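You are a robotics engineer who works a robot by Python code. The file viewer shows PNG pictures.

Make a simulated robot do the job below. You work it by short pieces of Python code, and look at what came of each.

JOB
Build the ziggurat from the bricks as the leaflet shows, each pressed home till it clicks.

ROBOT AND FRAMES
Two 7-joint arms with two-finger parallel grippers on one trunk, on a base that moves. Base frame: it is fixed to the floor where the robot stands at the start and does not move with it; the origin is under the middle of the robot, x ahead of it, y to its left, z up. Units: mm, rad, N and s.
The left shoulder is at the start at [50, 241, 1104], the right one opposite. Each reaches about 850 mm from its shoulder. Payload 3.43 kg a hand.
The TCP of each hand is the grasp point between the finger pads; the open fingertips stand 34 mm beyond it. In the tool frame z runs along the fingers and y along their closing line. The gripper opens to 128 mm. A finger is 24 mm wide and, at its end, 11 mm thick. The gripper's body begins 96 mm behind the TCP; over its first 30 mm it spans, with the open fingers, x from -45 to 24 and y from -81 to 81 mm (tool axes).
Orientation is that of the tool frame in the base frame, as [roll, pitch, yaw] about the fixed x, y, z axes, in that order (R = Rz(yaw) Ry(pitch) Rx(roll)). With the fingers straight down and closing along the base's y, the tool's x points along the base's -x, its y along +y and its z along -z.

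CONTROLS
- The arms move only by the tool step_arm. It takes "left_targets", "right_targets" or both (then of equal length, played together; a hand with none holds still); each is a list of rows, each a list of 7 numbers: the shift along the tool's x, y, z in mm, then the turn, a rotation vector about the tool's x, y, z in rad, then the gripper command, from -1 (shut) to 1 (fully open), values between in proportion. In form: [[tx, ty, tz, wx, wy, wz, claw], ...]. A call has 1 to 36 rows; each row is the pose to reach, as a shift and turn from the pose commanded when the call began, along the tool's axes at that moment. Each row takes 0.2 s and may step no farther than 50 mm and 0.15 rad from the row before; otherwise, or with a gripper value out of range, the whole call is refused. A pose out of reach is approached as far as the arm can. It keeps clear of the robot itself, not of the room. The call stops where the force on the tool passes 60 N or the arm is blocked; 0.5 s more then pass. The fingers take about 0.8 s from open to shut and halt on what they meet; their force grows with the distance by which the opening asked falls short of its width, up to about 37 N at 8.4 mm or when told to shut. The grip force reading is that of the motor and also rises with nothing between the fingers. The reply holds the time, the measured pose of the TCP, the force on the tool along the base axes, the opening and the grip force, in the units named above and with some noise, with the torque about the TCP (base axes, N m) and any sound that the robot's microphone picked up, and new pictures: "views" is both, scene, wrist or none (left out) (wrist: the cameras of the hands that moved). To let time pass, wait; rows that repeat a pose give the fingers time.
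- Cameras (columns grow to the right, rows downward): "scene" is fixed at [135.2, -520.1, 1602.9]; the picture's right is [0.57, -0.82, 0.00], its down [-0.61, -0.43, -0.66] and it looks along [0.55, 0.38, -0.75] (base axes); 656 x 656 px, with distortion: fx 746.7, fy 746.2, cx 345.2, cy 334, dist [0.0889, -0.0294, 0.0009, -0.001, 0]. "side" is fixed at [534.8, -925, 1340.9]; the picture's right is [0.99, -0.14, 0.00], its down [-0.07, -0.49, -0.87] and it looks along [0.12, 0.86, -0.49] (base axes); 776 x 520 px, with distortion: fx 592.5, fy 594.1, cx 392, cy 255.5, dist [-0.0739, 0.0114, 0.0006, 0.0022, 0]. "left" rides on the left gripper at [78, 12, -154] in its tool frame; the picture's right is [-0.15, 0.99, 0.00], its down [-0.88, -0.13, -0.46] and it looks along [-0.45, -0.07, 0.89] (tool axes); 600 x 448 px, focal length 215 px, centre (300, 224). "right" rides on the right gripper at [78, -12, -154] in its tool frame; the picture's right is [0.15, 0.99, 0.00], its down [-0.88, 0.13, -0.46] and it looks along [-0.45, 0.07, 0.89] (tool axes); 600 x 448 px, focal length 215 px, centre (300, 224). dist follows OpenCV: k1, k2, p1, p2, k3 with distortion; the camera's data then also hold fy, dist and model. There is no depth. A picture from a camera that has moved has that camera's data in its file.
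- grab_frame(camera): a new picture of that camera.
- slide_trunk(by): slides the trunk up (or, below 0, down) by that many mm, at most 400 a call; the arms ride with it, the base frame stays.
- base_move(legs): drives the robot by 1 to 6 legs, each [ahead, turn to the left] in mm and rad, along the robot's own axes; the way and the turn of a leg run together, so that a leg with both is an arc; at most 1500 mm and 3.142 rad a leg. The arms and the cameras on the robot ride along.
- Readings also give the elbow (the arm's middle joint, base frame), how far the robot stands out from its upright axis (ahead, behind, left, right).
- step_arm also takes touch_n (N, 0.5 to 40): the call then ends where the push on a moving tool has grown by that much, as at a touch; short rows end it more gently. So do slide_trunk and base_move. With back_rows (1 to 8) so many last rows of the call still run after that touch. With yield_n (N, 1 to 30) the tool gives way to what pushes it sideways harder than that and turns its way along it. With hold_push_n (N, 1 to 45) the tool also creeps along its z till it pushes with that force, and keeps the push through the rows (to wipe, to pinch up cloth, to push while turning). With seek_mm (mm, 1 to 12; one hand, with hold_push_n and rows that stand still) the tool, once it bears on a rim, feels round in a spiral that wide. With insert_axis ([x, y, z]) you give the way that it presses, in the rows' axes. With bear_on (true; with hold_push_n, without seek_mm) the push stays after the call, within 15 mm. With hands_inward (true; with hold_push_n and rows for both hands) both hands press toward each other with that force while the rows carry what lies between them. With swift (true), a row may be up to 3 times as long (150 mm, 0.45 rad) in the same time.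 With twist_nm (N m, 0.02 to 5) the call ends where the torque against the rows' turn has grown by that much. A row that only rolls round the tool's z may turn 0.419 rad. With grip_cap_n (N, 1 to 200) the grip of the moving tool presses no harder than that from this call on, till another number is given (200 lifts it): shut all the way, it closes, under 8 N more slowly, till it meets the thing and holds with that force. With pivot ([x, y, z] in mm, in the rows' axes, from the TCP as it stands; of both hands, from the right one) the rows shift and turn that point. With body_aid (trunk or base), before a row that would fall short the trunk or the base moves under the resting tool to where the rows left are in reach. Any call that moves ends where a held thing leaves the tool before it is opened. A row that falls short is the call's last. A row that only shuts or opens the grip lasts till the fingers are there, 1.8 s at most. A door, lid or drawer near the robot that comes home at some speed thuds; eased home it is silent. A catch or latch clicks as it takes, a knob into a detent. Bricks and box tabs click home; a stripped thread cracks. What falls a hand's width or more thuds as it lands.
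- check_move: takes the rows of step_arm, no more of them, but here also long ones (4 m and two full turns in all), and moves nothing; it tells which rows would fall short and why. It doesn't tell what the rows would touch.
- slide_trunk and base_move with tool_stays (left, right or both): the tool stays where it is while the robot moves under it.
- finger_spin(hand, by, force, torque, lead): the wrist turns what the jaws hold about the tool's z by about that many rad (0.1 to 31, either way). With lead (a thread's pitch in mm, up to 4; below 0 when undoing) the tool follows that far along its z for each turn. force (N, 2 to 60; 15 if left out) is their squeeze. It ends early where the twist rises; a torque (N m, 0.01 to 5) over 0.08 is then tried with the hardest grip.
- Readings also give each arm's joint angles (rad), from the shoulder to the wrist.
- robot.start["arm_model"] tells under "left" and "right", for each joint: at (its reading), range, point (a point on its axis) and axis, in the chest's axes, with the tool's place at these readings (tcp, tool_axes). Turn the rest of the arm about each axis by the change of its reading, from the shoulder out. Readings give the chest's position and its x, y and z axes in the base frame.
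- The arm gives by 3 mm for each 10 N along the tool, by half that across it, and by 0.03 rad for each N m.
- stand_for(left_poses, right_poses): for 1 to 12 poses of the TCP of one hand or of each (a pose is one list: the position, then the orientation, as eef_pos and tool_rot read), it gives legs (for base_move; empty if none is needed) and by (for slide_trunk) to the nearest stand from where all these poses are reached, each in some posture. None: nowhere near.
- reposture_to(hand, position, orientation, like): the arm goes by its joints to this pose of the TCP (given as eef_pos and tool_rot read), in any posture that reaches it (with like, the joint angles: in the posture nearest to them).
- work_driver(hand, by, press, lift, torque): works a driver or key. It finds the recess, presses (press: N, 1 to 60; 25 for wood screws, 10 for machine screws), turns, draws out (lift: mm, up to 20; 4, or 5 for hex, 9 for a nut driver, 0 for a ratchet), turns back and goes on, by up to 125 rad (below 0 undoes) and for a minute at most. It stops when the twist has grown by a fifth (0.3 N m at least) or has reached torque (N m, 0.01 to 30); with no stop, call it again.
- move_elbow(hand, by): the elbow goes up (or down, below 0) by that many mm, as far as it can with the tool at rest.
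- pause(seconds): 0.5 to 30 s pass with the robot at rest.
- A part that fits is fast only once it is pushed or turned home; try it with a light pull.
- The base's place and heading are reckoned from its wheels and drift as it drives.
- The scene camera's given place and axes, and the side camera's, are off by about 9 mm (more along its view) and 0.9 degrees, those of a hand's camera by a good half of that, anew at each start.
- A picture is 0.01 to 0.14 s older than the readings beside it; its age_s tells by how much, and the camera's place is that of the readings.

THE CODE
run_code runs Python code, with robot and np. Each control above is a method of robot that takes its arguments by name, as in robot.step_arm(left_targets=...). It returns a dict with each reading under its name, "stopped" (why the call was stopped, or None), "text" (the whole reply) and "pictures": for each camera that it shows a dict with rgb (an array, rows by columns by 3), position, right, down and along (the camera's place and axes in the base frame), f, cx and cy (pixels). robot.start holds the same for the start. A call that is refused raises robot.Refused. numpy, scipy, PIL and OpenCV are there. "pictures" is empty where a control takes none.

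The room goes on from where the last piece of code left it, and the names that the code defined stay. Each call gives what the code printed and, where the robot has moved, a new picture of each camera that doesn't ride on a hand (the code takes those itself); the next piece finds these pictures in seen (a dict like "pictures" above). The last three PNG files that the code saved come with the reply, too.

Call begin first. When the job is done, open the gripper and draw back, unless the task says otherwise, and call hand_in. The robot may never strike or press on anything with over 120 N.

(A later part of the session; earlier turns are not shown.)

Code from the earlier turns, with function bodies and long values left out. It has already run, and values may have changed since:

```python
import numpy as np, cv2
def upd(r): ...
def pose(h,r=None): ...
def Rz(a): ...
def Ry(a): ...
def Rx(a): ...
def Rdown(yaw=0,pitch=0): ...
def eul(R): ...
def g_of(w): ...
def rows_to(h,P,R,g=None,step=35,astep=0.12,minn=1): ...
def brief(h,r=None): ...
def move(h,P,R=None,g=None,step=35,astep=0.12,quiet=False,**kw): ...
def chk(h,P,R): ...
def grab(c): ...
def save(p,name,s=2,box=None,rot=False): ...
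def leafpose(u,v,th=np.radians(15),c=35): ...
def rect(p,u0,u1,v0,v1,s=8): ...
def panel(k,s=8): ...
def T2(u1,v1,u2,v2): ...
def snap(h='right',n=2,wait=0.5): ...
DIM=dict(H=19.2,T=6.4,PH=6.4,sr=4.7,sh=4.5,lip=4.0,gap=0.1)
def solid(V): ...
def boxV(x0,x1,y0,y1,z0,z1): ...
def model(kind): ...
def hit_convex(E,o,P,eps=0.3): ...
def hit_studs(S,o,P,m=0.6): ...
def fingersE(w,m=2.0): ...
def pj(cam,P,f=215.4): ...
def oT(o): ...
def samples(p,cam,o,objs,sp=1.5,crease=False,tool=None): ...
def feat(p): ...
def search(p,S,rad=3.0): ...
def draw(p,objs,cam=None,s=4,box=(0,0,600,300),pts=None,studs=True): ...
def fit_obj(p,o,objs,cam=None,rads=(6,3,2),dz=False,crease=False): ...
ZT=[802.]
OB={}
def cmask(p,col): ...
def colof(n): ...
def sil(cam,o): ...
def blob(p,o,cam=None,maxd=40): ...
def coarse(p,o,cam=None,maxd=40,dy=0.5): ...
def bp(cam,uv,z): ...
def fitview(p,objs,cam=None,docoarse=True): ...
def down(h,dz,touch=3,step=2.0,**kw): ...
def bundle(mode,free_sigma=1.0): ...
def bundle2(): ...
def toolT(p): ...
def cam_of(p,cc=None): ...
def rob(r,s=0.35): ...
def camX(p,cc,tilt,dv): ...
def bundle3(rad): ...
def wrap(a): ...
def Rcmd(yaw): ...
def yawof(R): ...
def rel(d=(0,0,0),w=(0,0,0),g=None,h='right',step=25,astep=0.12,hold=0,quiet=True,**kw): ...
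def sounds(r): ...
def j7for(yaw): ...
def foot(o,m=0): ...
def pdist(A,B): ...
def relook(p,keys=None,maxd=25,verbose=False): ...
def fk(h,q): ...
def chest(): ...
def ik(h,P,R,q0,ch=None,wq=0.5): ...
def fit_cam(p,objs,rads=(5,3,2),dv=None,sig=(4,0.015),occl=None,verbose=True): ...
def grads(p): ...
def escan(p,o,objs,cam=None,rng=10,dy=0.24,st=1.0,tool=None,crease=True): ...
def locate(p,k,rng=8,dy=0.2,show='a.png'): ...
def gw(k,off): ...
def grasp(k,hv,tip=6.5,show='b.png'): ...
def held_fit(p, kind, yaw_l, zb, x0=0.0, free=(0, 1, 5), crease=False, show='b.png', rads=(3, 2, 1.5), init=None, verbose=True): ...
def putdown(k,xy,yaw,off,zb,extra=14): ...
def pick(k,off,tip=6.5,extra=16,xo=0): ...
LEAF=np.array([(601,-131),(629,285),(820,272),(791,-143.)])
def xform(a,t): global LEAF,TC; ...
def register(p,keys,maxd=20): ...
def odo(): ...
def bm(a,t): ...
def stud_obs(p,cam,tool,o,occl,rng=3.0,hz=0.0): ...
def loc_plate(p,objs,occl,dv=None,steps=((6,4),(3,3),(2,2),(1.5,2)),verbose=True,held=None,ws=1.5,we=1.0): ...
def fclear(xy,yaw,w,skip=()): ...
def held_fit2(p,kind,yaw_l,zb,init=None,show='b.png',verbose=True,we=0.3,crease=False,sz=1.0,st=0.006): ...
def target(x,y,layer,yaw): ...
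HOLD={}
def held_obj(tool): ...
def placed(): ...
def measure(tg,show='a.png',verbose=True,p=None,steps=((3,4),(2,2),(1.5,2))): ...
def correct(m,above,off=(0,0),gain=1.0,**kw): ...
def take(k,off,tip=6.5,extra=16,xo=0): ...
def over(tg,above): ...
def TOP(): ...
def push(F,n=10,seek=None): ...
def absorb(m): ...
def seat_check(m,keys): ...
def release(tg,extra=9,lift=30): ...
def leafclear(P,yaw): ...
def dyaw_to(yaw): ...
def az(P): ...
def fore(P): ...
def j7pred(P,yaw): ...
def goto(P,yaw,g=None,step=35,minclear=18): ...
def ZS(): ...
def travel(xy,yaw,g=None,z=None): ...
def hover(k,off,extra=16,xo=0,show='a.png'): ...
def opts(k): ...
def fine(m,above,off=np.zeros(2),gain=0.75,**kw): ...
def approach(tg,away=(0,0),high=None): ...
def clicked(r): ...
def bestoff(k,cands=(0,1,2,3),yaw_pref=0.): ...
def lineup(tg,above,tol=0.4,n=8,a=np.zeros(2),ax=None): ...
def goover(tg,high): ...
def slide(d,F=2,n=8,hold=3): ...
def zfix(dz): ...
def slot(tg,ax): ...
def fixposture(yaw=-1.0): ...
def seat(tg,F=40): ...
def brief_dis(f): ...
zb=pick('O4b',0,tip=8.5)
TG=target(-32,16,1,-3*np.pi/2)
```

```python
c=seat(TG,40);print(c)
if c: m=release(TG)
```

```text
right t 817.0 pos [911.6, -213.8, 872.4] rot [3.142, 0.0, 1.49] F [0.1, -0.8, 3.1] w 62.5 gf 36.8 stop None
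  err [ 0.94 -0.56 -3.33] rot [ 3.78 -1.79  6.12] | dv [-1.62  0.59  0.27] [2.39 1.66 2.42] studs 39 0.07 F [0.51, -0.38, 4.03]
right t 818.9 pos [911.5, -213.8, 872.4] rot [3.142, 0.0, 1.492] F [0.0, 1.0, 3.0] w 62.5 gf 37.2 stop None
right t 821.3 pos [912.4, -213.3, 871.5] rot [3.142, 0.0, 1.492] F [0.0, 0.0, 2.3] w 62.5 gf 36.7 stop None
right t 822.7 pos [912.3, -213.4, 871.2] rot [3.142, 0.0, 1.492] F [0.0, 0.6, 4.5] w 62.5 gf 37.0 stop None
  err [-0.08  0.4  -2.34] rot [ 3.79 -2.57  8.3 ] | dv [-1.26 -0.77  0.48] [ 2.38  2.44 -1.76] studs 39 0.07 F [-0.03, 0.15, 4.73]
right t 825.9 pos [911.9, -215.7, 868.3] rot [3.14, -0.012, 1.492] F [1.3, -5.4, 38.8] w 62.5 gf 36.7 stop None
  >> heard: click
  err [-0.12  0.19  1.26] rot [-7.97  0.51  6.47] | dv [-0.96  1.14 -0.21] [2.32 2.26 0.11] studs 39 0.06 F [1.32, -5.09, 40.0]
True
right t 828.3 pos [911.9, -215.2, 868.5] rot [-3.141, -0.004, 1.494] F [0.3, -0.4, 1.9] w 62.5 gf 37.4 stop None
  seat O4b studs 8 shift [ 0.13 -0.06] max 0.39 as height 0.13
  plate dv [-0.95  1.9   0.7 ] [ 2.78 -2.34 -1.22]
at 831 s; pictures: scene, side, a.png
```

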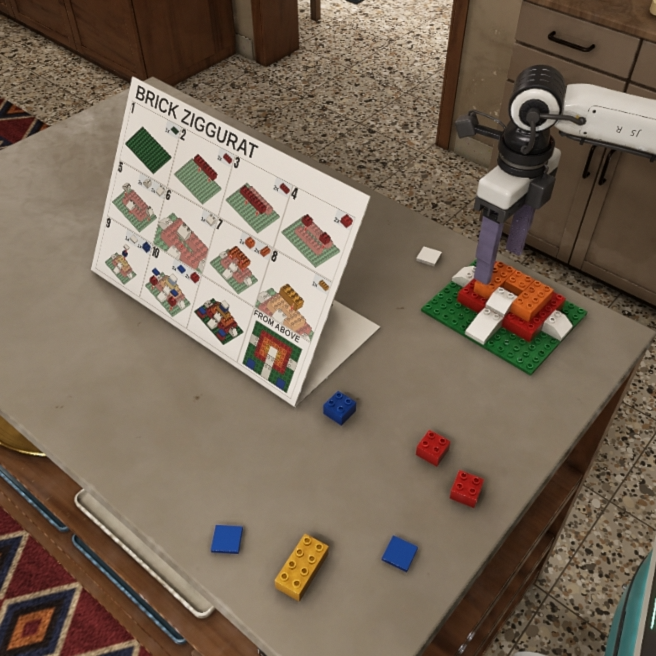

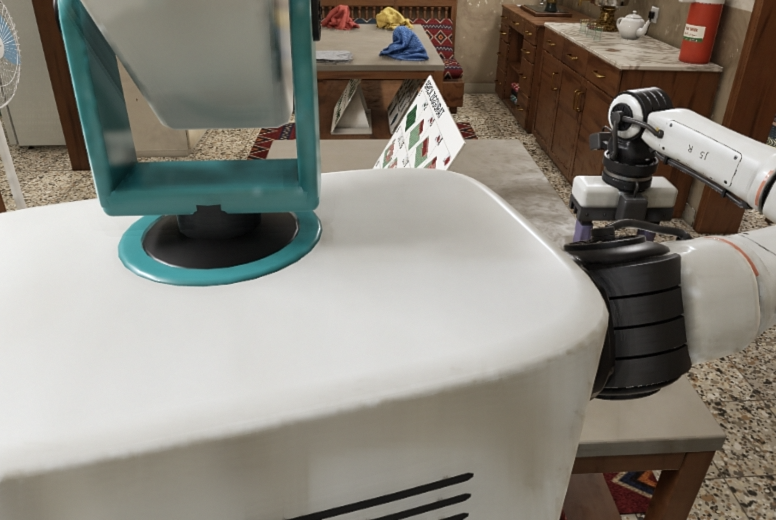

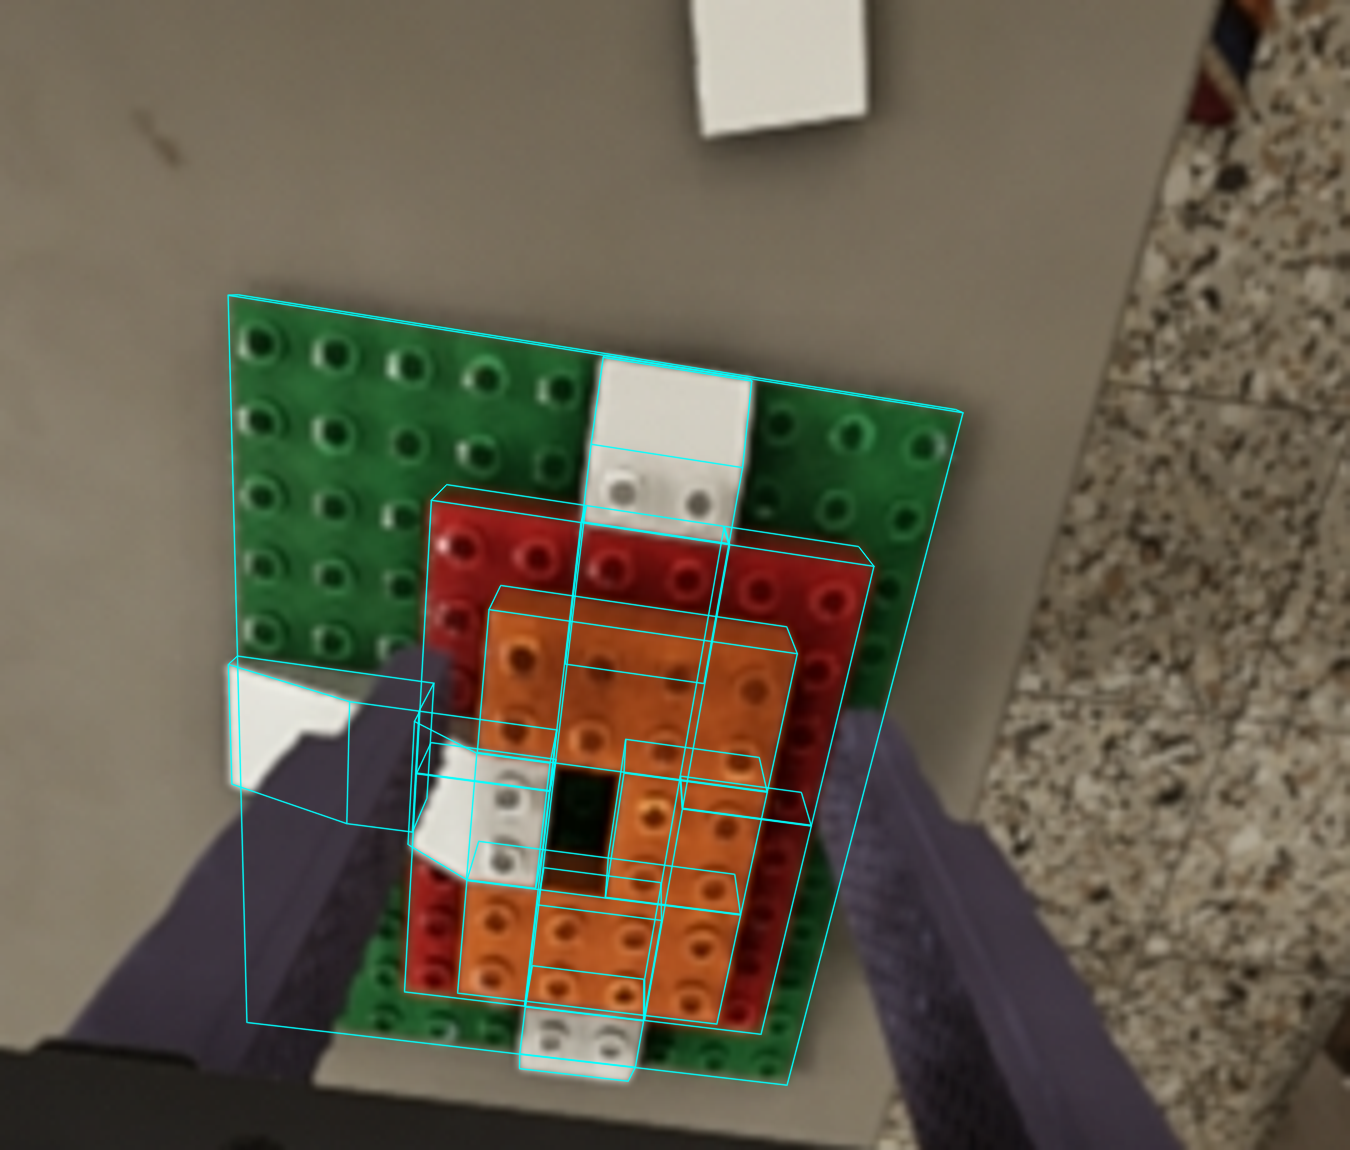

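```python
opts('Y4')
take('Y4',0,tip=8.5,xo=-1);print(HOLD)
```

```text
Y4 off 0 yaw 0.14 fing 37.7 leaf 193.0 222.0 j7 -0.18 reach 466
Y4 off 1 yaw 1.71 fing 60.6 leaf 180.0 207.0 j7 -1.75 reach 466
Y4 off 2 yaw -3.0 fing 37.7 leaf 172.0 204.0 j7 2.96 reach 466
Y4 off 3 yaw -1.43 fing 60.6 leaf 180.0 207.0 j7 1.39 reach 466
Y4 at [ 392.42 -260.91] yaw 0.139 moved 0.8 score 0.3 inl 1.0 bias 0.01
Y4 at [ 392.89 -260.41] yaw 0.142 moved 0.7 score 0.29 inl 1.0 bias 0.08
Y4 at [ 392.61 -259.62] yaw 0.139 moved 0.8 score 0.3 inl 1.0 bias 0.03
  finger clearance 38.1
right t 843.9 pos [392.2, -261.0, 841.2] rot [3.14, -0.001, -3.022] F [0.2, -0.1, 0.0] w 30.3 gf 37.1 stop None
  held xyz [  0.42   0.67 -40.5 ] rot [-0.02 -6.81  8.51] bias -0.16 edges 116 0.17 studs 8 0.39
  zb -40.8 w 30.3
{'k': 'Y4', 'kind': 'b4', 'yl': 0, 'off': 0, 'zb': np.float64(-40.80000000000007), 'w': 32, 'x': array([  0.42,   0.67, -40.5 ,  -0.  ,  -0.01,   0.01])}
at 847 s; pictures: scene, side, a.png, b.png
```

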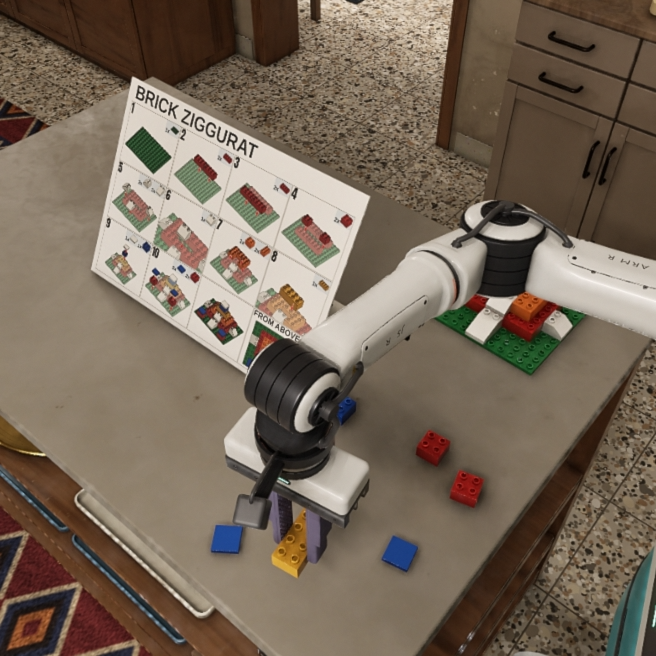

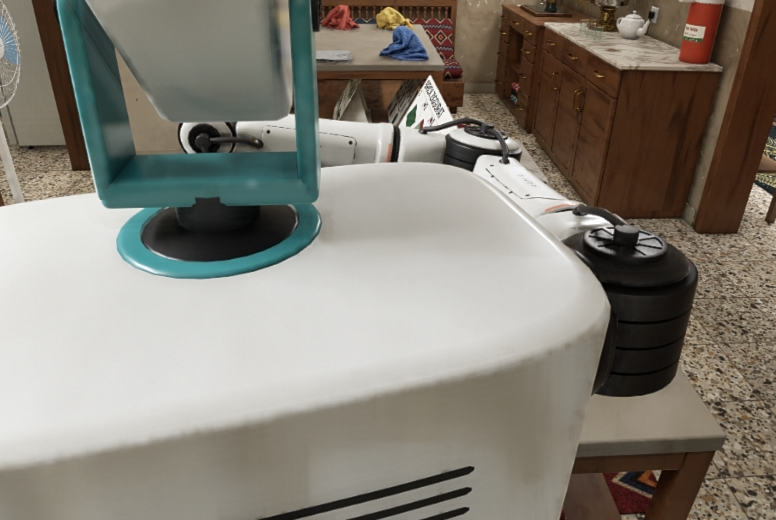

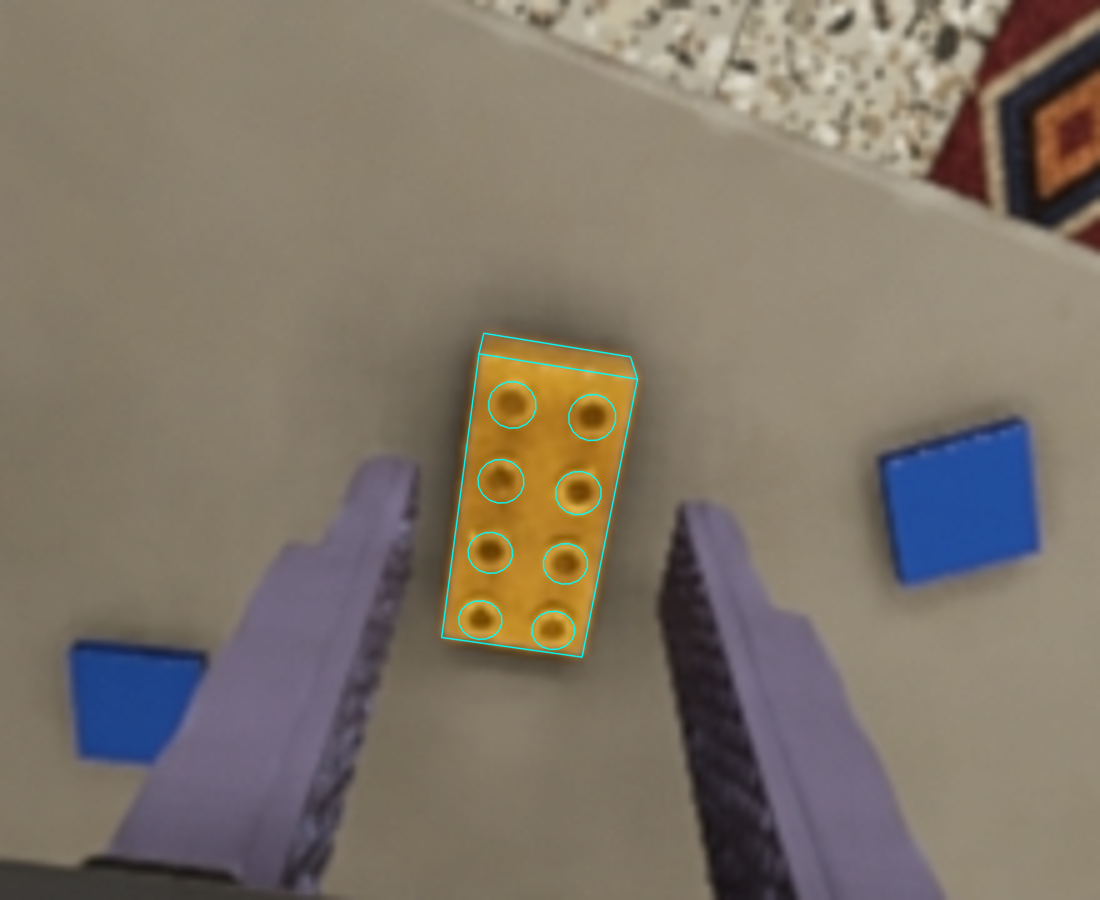

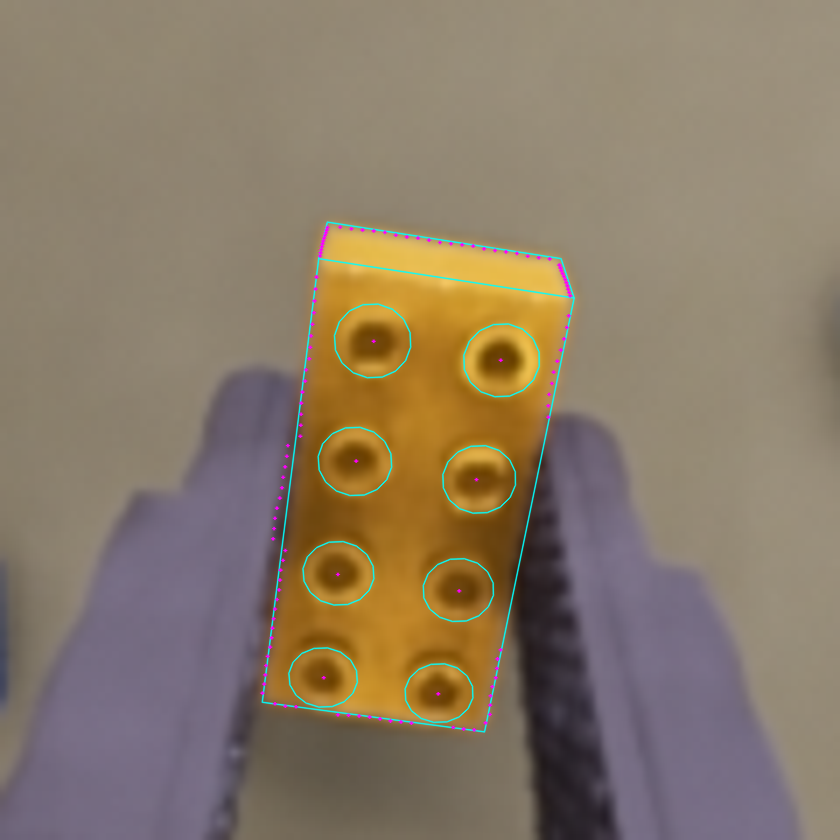

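```python
print(DIM)
def refit(k,off,zb,xo=0):
    p=snap(n=3)
    HOLD.clear();HOLD.update(k=k,kind=OB[k]['kind'],yl=-off,off=off,zb=zb,w=gw(k,off))
    HOLD['x']=held_fit2(p,HOLD['kind'],-off,zb,init=np.array([-xo,0.5,zb,0,0,0.01]),crease=colof(k)=='W')
    print('zb',zb,'w',p['w']);return p
rel([0,0,-52]);r=down('right',14,3,1.0)
rel(g=g_of(42),hold=3)
z0=pose('right')[0][2]
rel([0,0,3.5],hold=1);print(z0,pose('right')[0])
rel(g=-1,hold=3);brief('right')
zb=ZT[0]-pose('right')[0][2]
rel([0,0,15],step=8);rel([0,0,45])
p=refit('Y4',0,zb)
```

```text
{'H': 19.2, 'T': 5.6, 'PH': 6.4, 'sr': 4.7, 'sh': 4.5, 'lip': 6.4, 'gap': 0.1}
right t 850.2 pos [391.5, -260.8, 842.2] rot [3.14, -0.001, -3.022] F [-1.0, -0.3, 0.0] w 30.3 gf 37.2 stop stopped in row 11 (right hand): the force on the tool changed by as much as was asked; the commanded pose now lies on the row's line, as far along as the tool got
842.3 [ 392.8 -261.9  845. ]
right t 853.6 pos [392.7, -261.9, 845.1] rot [3.14, -0.001, -3.022] F [-0.5, 0.2, -0.7] w 30.3 gf 36.7 stop None
  held xyz [  0.68   0.62 -44.25] rot [-1.99 -4.43  6.3 ] bias -0.14 edges 116 0.19 studs 8 0.33
zb -44.700000000000045 w 30.3
at 856 s; pictures: scene, side, b.png
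```

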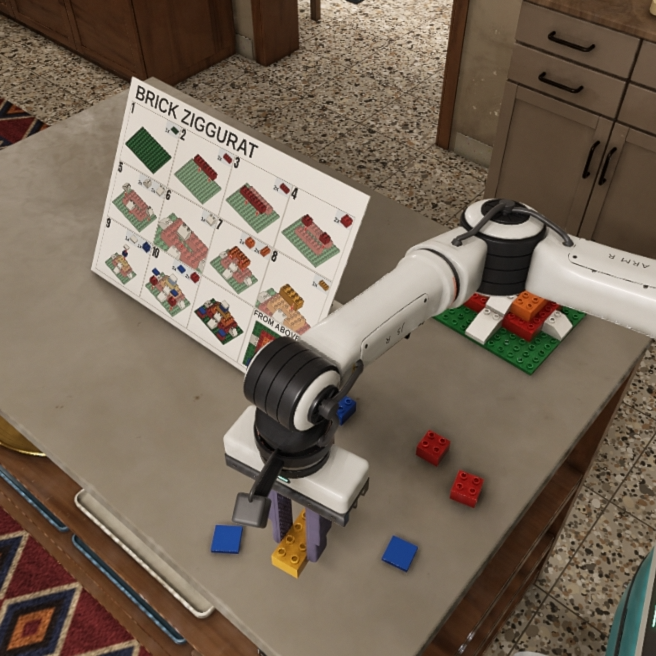

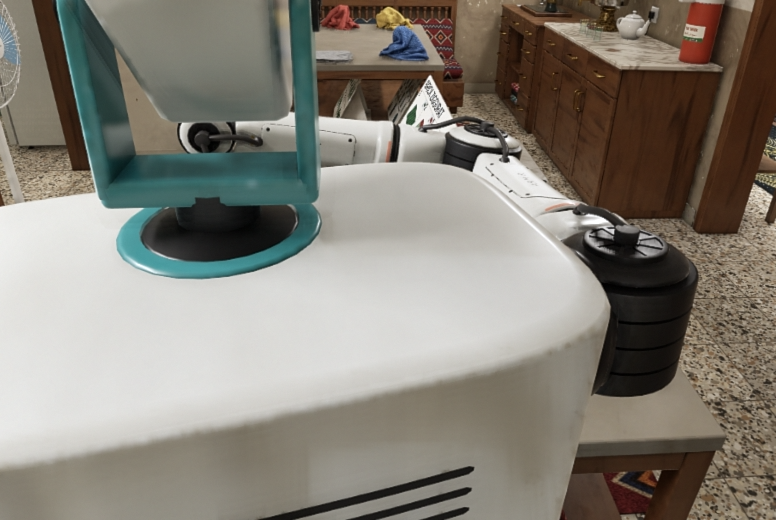

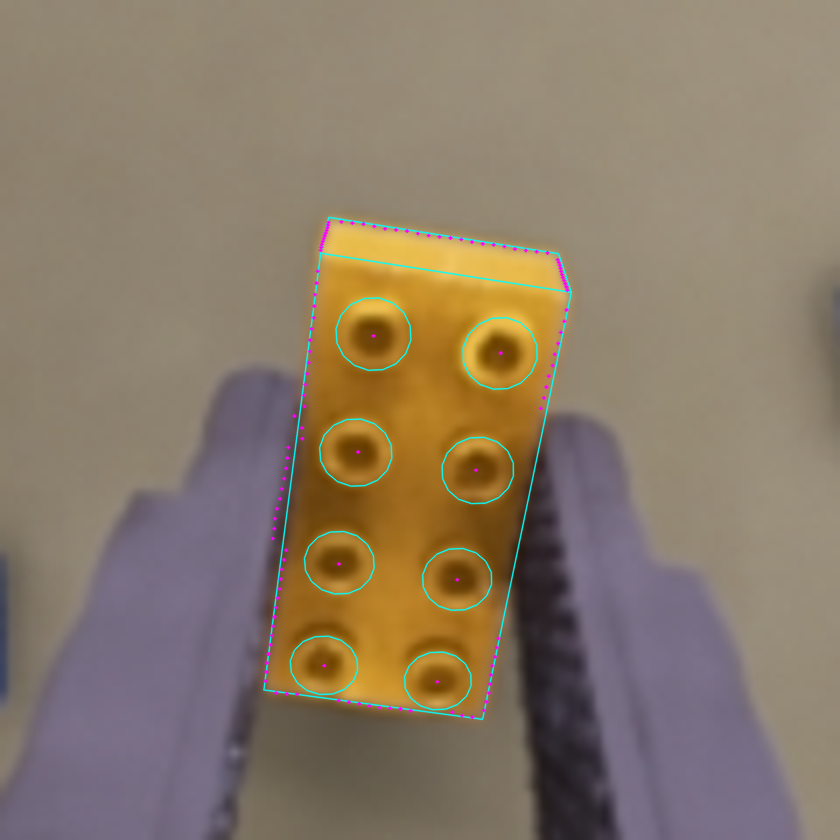

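```python
print(ZS())
TG=target(0,16,2,0)
m=approach(TG);m=measure(TG)
```

```text
912.2
  err [ -1.09   1.   -24.31] rot [-6.13 -5.59  0.65] | dv [ 0.88 -1.12  0.87] [2.15 0.72 0.32] studs 44 0.07 F [-0.11, 0.05, -0.49]
  err [ -0.74  -0.57 -13.53] rot [-0.58 -2.17  0.69] | dv [-0.73 -1.3   0.68] [5.92 1.87 2.3 ] studs 45 0.06 F [-0.3, -0.11, -0.08]
  err [ 0.73 -0.15 -7.22] rot [ 1.02 -1.13  1.09] | dv [ 1.56 -0.76  0.07] [4.32 0.84 1.9 ] studs 44 0.06 F [0.06, -0.22, -0.15]
  err [ 0.   -0.04 -6.02] rot [ 1.25 -1.08  1.26] | dv [ 1.08 -2.65  0.37] [4.1  0.79 1.73] studs 44 0.08 F [0.03, -0.17, 0.04]
  err [ 0.07 -0.09 -6.05] rot [ 1.14 -0.51  1.27] | dv [ 0.99 -2.61  0.41] [4.2  0.22 1.72] studs 44 0.06 F [0.02, 0.18, 0.16]
at 867 s; pictures: scene, side, a.png
```

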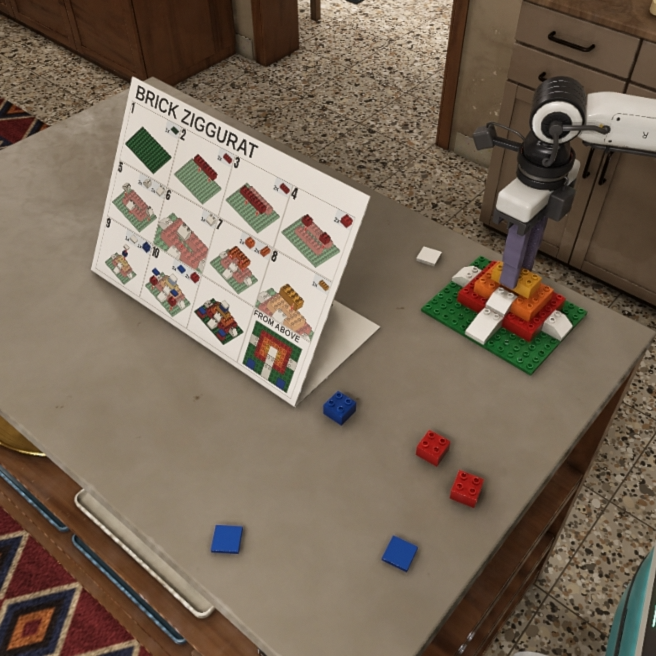

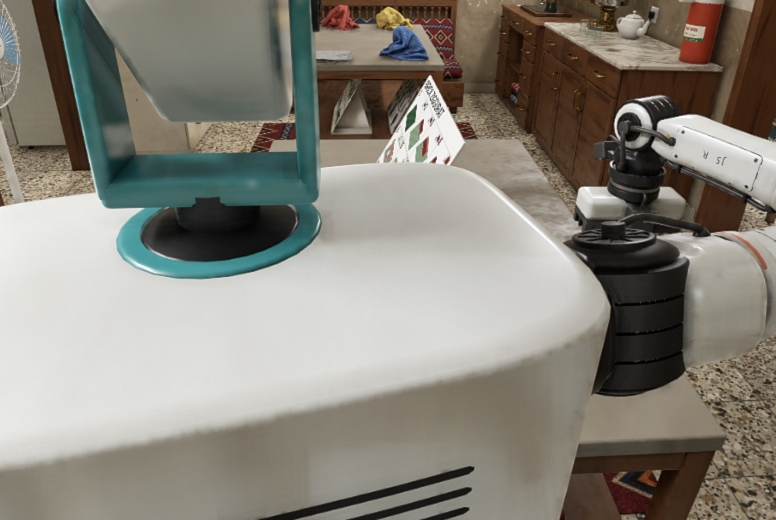

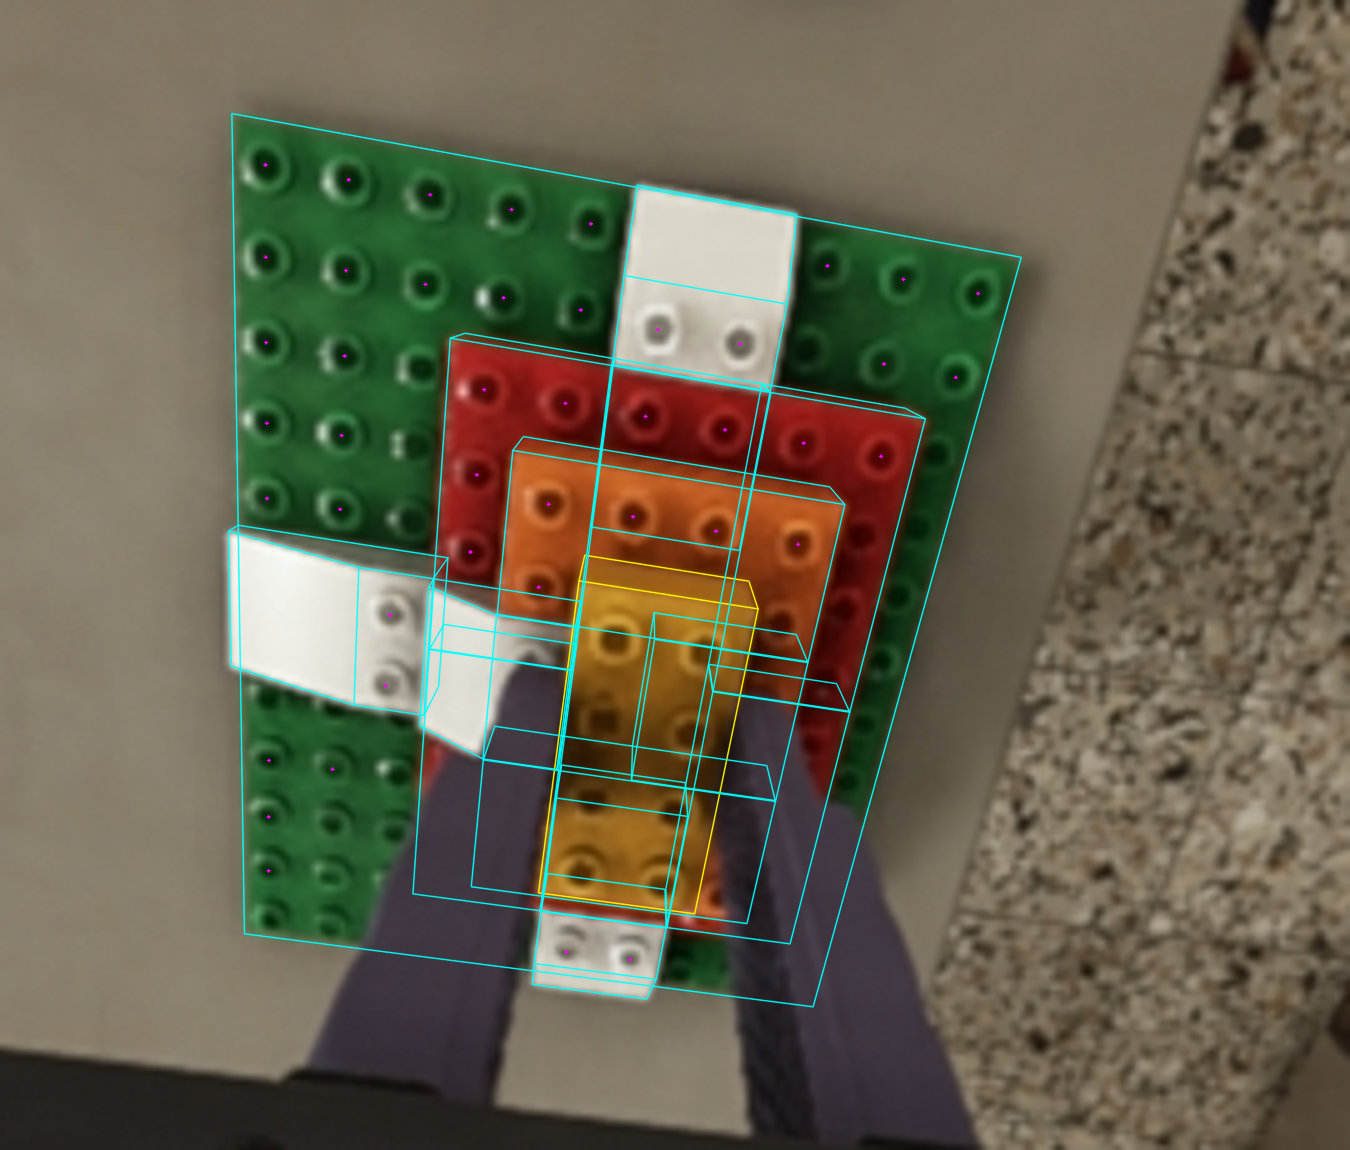

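```python
c=seat(TG,36);print(c)
if c: m=release(TG)
```

```text
right t 868.4 pos [909.3, -246.8, 893.8] rot [3.136, -0.001, 1.502] F [-0.5, -1.3, 4.3] w 30.3 gf 36.9 stop None
  err [-0.24 -0.22 -3.47] rot [-1.04  0.73  2.74] | dv [ 0.55 -1.07 -0.37] [5.53 1.03 0.27] studs 45 0.06 F [0.03, -1.07, 4.16]
right t 871.5 pos [909.4, -246.6, 889.2] rot [3.138, -0.012, 1.501] F [1.1, -3.9, 34.9] w 30.3 gf 37.7 stop None
  >> heard: click
  err [-0.24 -0.37 -0.05] rot [-9.48  0.85  3.53] | dv [ 0.44 -1.49  0.81] [ 2.86 -0.34  0.49] studs 44 0.06 F [1.27, -3.87, 34.88]
True
right t 873.9 pos [909.9, -246.4, 889.3] rot [3.138, -0.01, 1.507] F [-1.8, 0.0, 1.3] w 30.3 gf 37.3 stop None
  seat Y4 studs 8 shift [ 0.02 -0.07] max 0.49 as height 0.18
  plate dv [-0.23 -1.72  0.43] [ 2.04  0.78 -4.45]
at 877 s; pictures: scene, side, a.png
```

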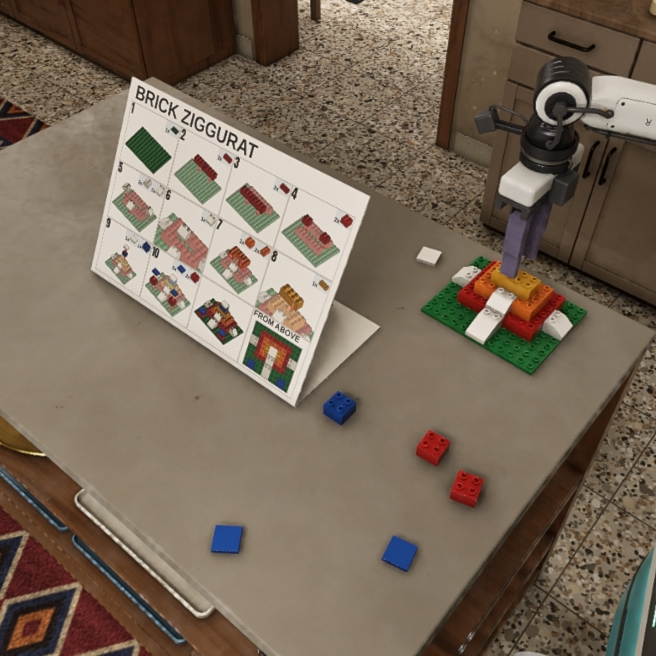

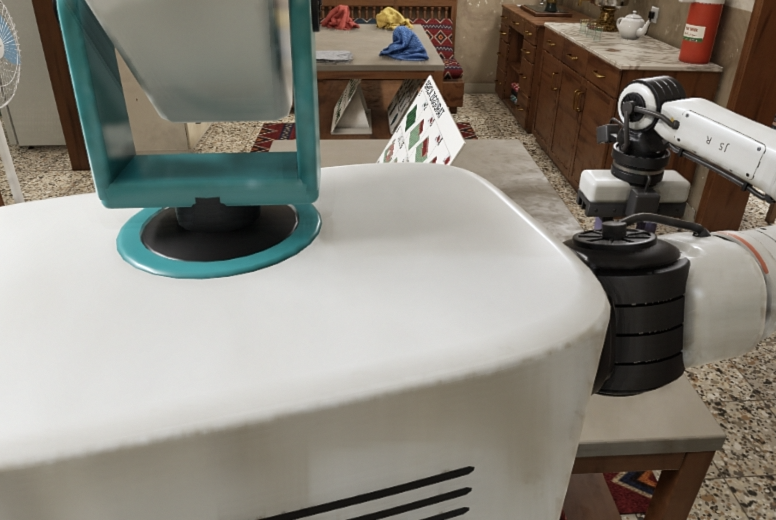

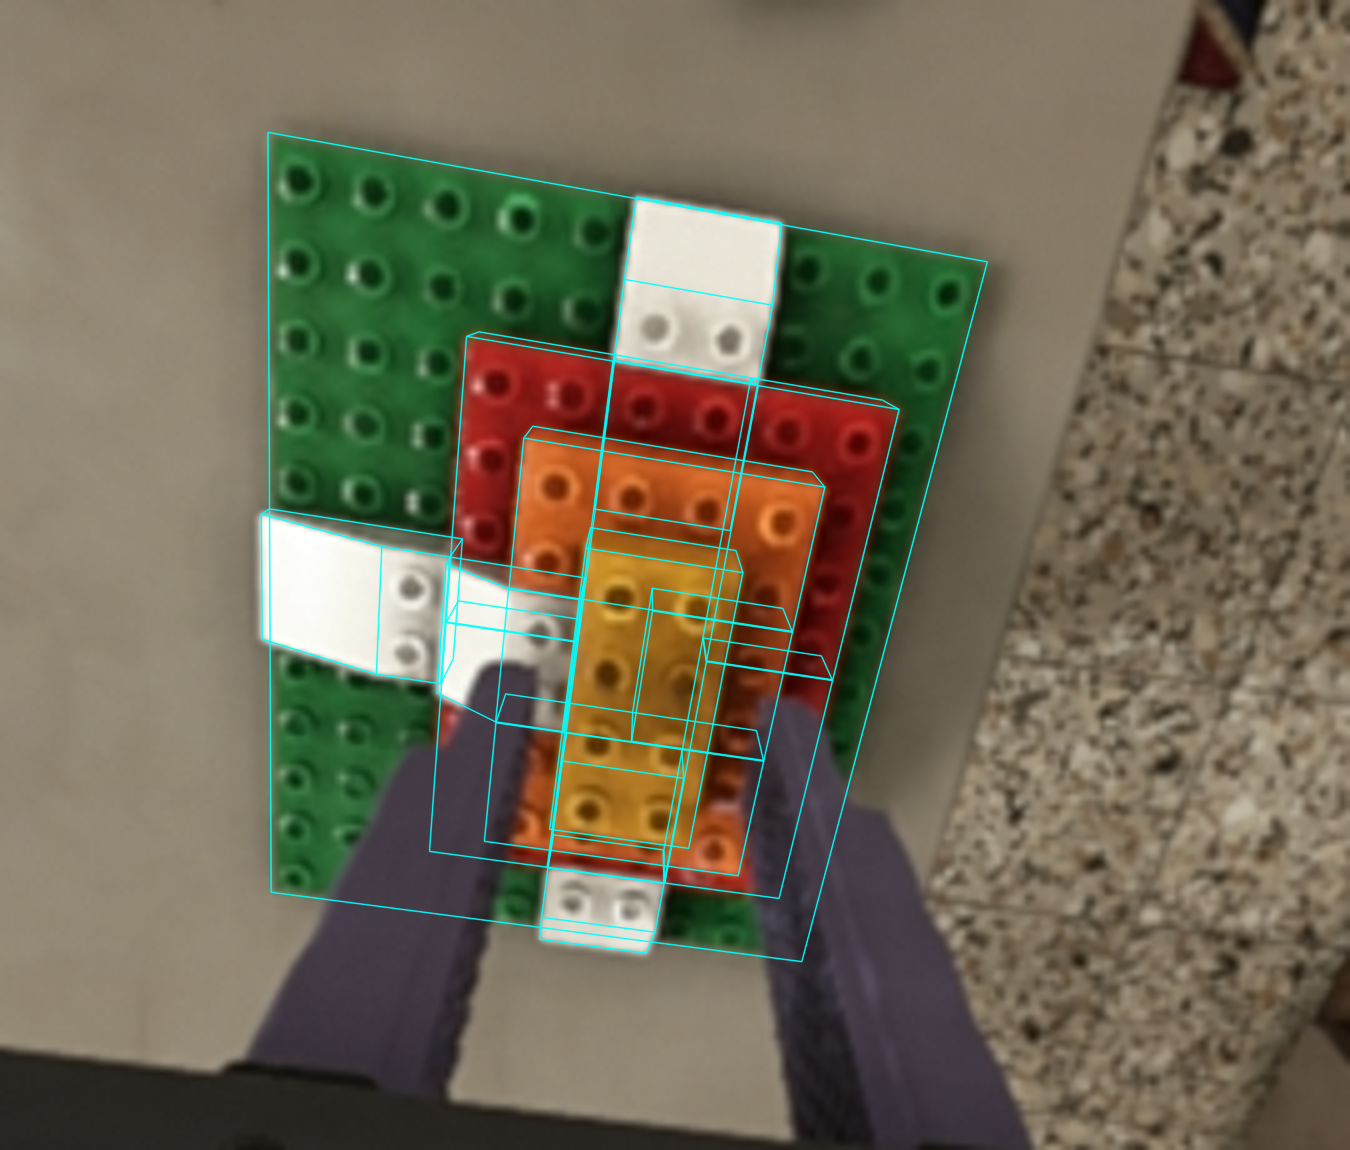

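```python
print(ZS());print(np.round(LEAF,1));print(OB['B2']);opts('B2')
brief_dis(leafclear);brief_dis(opts);brief_dis(goto)
```

```text
931.4
[[ 558.1 -116.4]
 [ 567.7  300.4]
 [ 759.   295.9]
 [ 748.4 -120. ]]
{'name': 'B2', 'kind': 'b2', 'p': array([ 591.91, -160.84,  800.4 ]), 'yaw': np.float64(-0.02209273169176374)}
B2 off 0 yaw -0.02 fing 7.7 leaf 1.0 33.0 j7 -0.48 reach 459
B2 off 1 yaw 1.55 fing 31.6 leaf 19.0 32.0 j7 -2.05 reach 459
B2 off 2 yaw 3.12 fing 7.7 leaf 1.0 17.0 j7 2.66 reach 459
B2 off 3 yaw -1.59 fing 31.6 leaf 12.0 31.0 j7 1.09 reach 459
## leafclear (P, yaw)
np r_ LEAF 0 binary_subscr ZT 0 binary_subscr TUPLE2 binary_subscr =>A np r_ LEAF 1 binary_subscr LEAF 0 binary_subscr - 0 TUPLE2 binary_subscr =>u np linalg norm + NULL|self u CALL =>Lu, u Lu /= =>u
np array + NULL|self u 1 binary_subscr u 0 binary_subscr unary_negative 0 LIST3 CALL =>n, n 0.52 * np array + NULL|self LIST0 (0, 0, 0.854) CALL + =>v
HP Rdown + NULL yaw CALL T @ P + A - =>Q np clip + NULL|self Q, u @ 0 Lu CALL =>a np clip + NULL|self Q, v @ 0 305 CALL =>b
np linalg norm + NULL|self Q, a None None SLICE2 None TUPLE2 binary_subscr u * - b None None SLICE2 None TUPLE2 binary_subscr v * - 1 ('axis',) CALL min + NULL|self CALL return_value
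## opts (k)
OB k binary_subscr =>o
range + NULL 4 CALL =>i
i np pi * 2 / =>off, o 'yaw' binary_subscr off + =>y
print + NULL k 'off' i 'yaw' round + NULL wrap + NULL y CALL 2 CALL 'fing' round + NULL fclear + NULL o 'p' binary_subscr y gw + NULL k, off CALL 16 + k TUPLE1 ('skip',) CALL 1 CALL 'leaf' round + NULL leafclear + NULL np r_ o 'p' binary_subscr None 2 binary_slice 840 TUPLE2 binary_subscr y CALL 0 CALL round + NULL leafclear + NULL np r_ o 'p' binary_subscr None 2 binary_slice ZS + NULL CALL TUPLE2 binary_subscr y CALL 0 CALL 'j7' round + NULL wrap + NULL j7pred + NULL o 'p' binary_subscr y CALL CALL 2 CALL 'reach' round + NULL az + NULL o 'p' binary_subscr CALL 1 binary_subscr CALL CALL
return_const
## goto (P, yaw, g=None, step=35, minclear=18)
'right' =>h pose + NULL h CALL =>p0 =>R0 yawof + NULL R0 CALL =>y0 np array + NULL|self P float CALL =>P
wrap + NULL yaw y0 - CALL =>dy j7pred + NULL P yaw CALL =>j
abs + NULL j CALL 2.85 bool(>) pop_jump_if_fa abs + NULL j 2 np pi * np sign + NULL|self j CALL * - CALL abs + NULL j CALL bool(<) pop_jump_if_fa dy 2 np pi * np sign + NULL|self j CALL * += =>dy
min + NULL P dy p0 y0 TUPLE4 <code object <genexpr> at 0x7fccf8bf3cc0, file "<string>", line 21> np linspace + NULL|self 0.05 1 25 CALL CALL CALL =>c
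c, minclear bool(<) pop_jump_if_fa print + NULL 'LEAF' c P yaw CALL RuntimeError + NULL 'leaflet' CALL raise_varargs
int + NULL np ceil + NULL|self max + NULL abs + NULL dy CALL 2.8 / 1e-06 CALL CALL CALL =>n
range + NULL 1 n 1 + CALL =>i
p0 P p0 - i * n / + =>Pi Rcmd + NULL y0 dy i * n / + CALL =>Ri
chk + NULL h, Pi Ri CALL =>t
'every row' t pop_jump_if_fa print + NULL 'CHECK' Pi, t CALL RuntimeError + NULL 'reach' CALL raise_varargs
move + NULL h, Pi Ri, g step True ('g', 'step', 'quiet') CALL =>r sounds + NULL r CALL
r 'stopped' binary_subscr pop_jump_if_tr RuntimeError + NULL 'stopped' CALL raise_varargs
r return_value
at 877 s; pictures: none, as the robot has not moved
```

```python
hv=hover('B2',np.pi/2,extra=14,xo=-3)
P,R=toolT(hv[0]);print(P,yawof(R),hv[1:],leafclear(np.r_[P[:2],843],yawof(R)));print(LAST['right']['joints'] if 'LAST' in globals() and 'joints' in LAST.get('right',{}) else '')
```

```text
B2 at [ 595.25 -162.09] yaw -0.024 moved 3.6 score 0.24 inl 1.0 bias -0.29
B2 at [ 594.31 -162.31] yaw -0.021 moved 1.0 score 0.25 inl 1.0 bias -0.4
B2 at [ 595.   -162.94] yaw -0.022 moved 0.9 score 0.24 inl 1.0 bias -0.34
  finger clearance 33.7
[ 594.3 -166.4  869.8] 1.5305920437256293 (array([0.63, 0.46, 0.  ]), np.float64(0.004399183191160727)) 18.070650821528407
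at 888 s; pictures: scene, side, a.png
```

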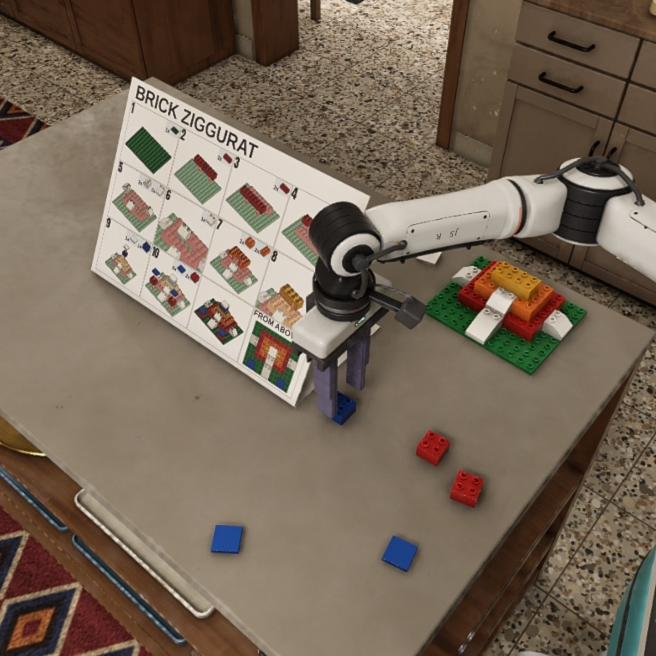

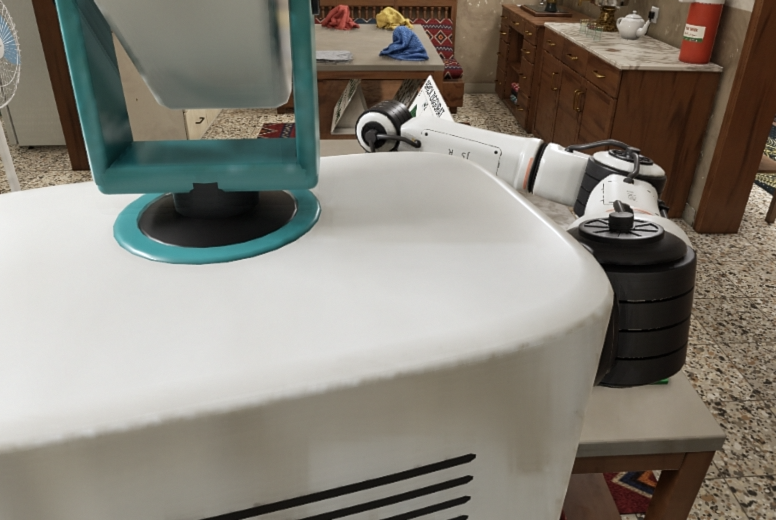

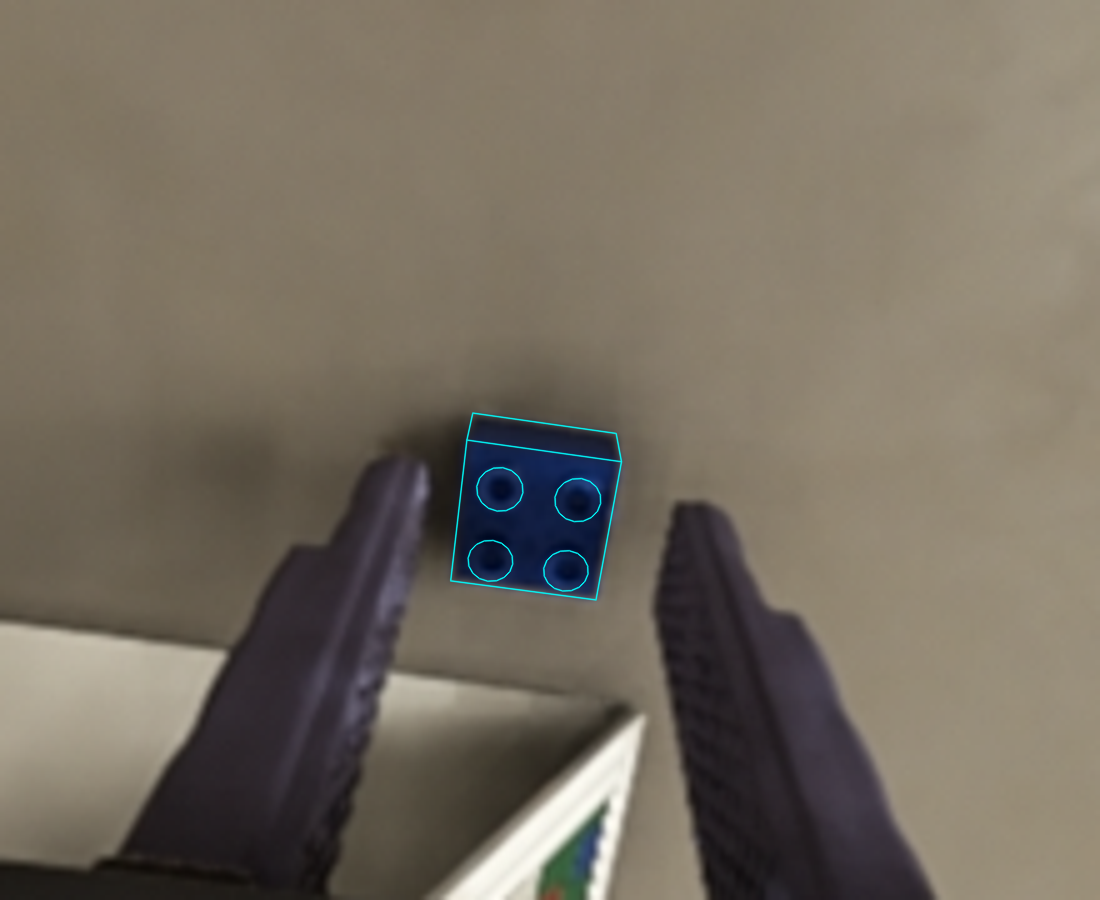

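```python
p1=grasp('B2',hv,tip=9.5)
zb=ZT[0]-p1['P'][2];print(p1['w'],zb)
assert abs(p1['w']-30.4)<1.5
OB['B2']['held']=True
rel([0,0,15],step=8);rel([0,-25,45])
rel([15,-70,20])
p=refit('B2',np.pi/2,zb,xo=-3)
```

```text
right t 891.5 pos [593.8, -167.2, 844.9] rot [-3.141, 0.001, -1.611] F [0.8, 0.3, -0.7] w 30.8 gf 36.8 stop None
30.8 -44.60000000000002
  held xyz [  6.28   0.94 -45.3 ] rot [-1.69  1.66 22.39] bias -0.34 edges 71 0.19 studs 4 0.37
zb -44.60000000000002 w 30.8
at 895 s; pictures: scene, side, b.png
```

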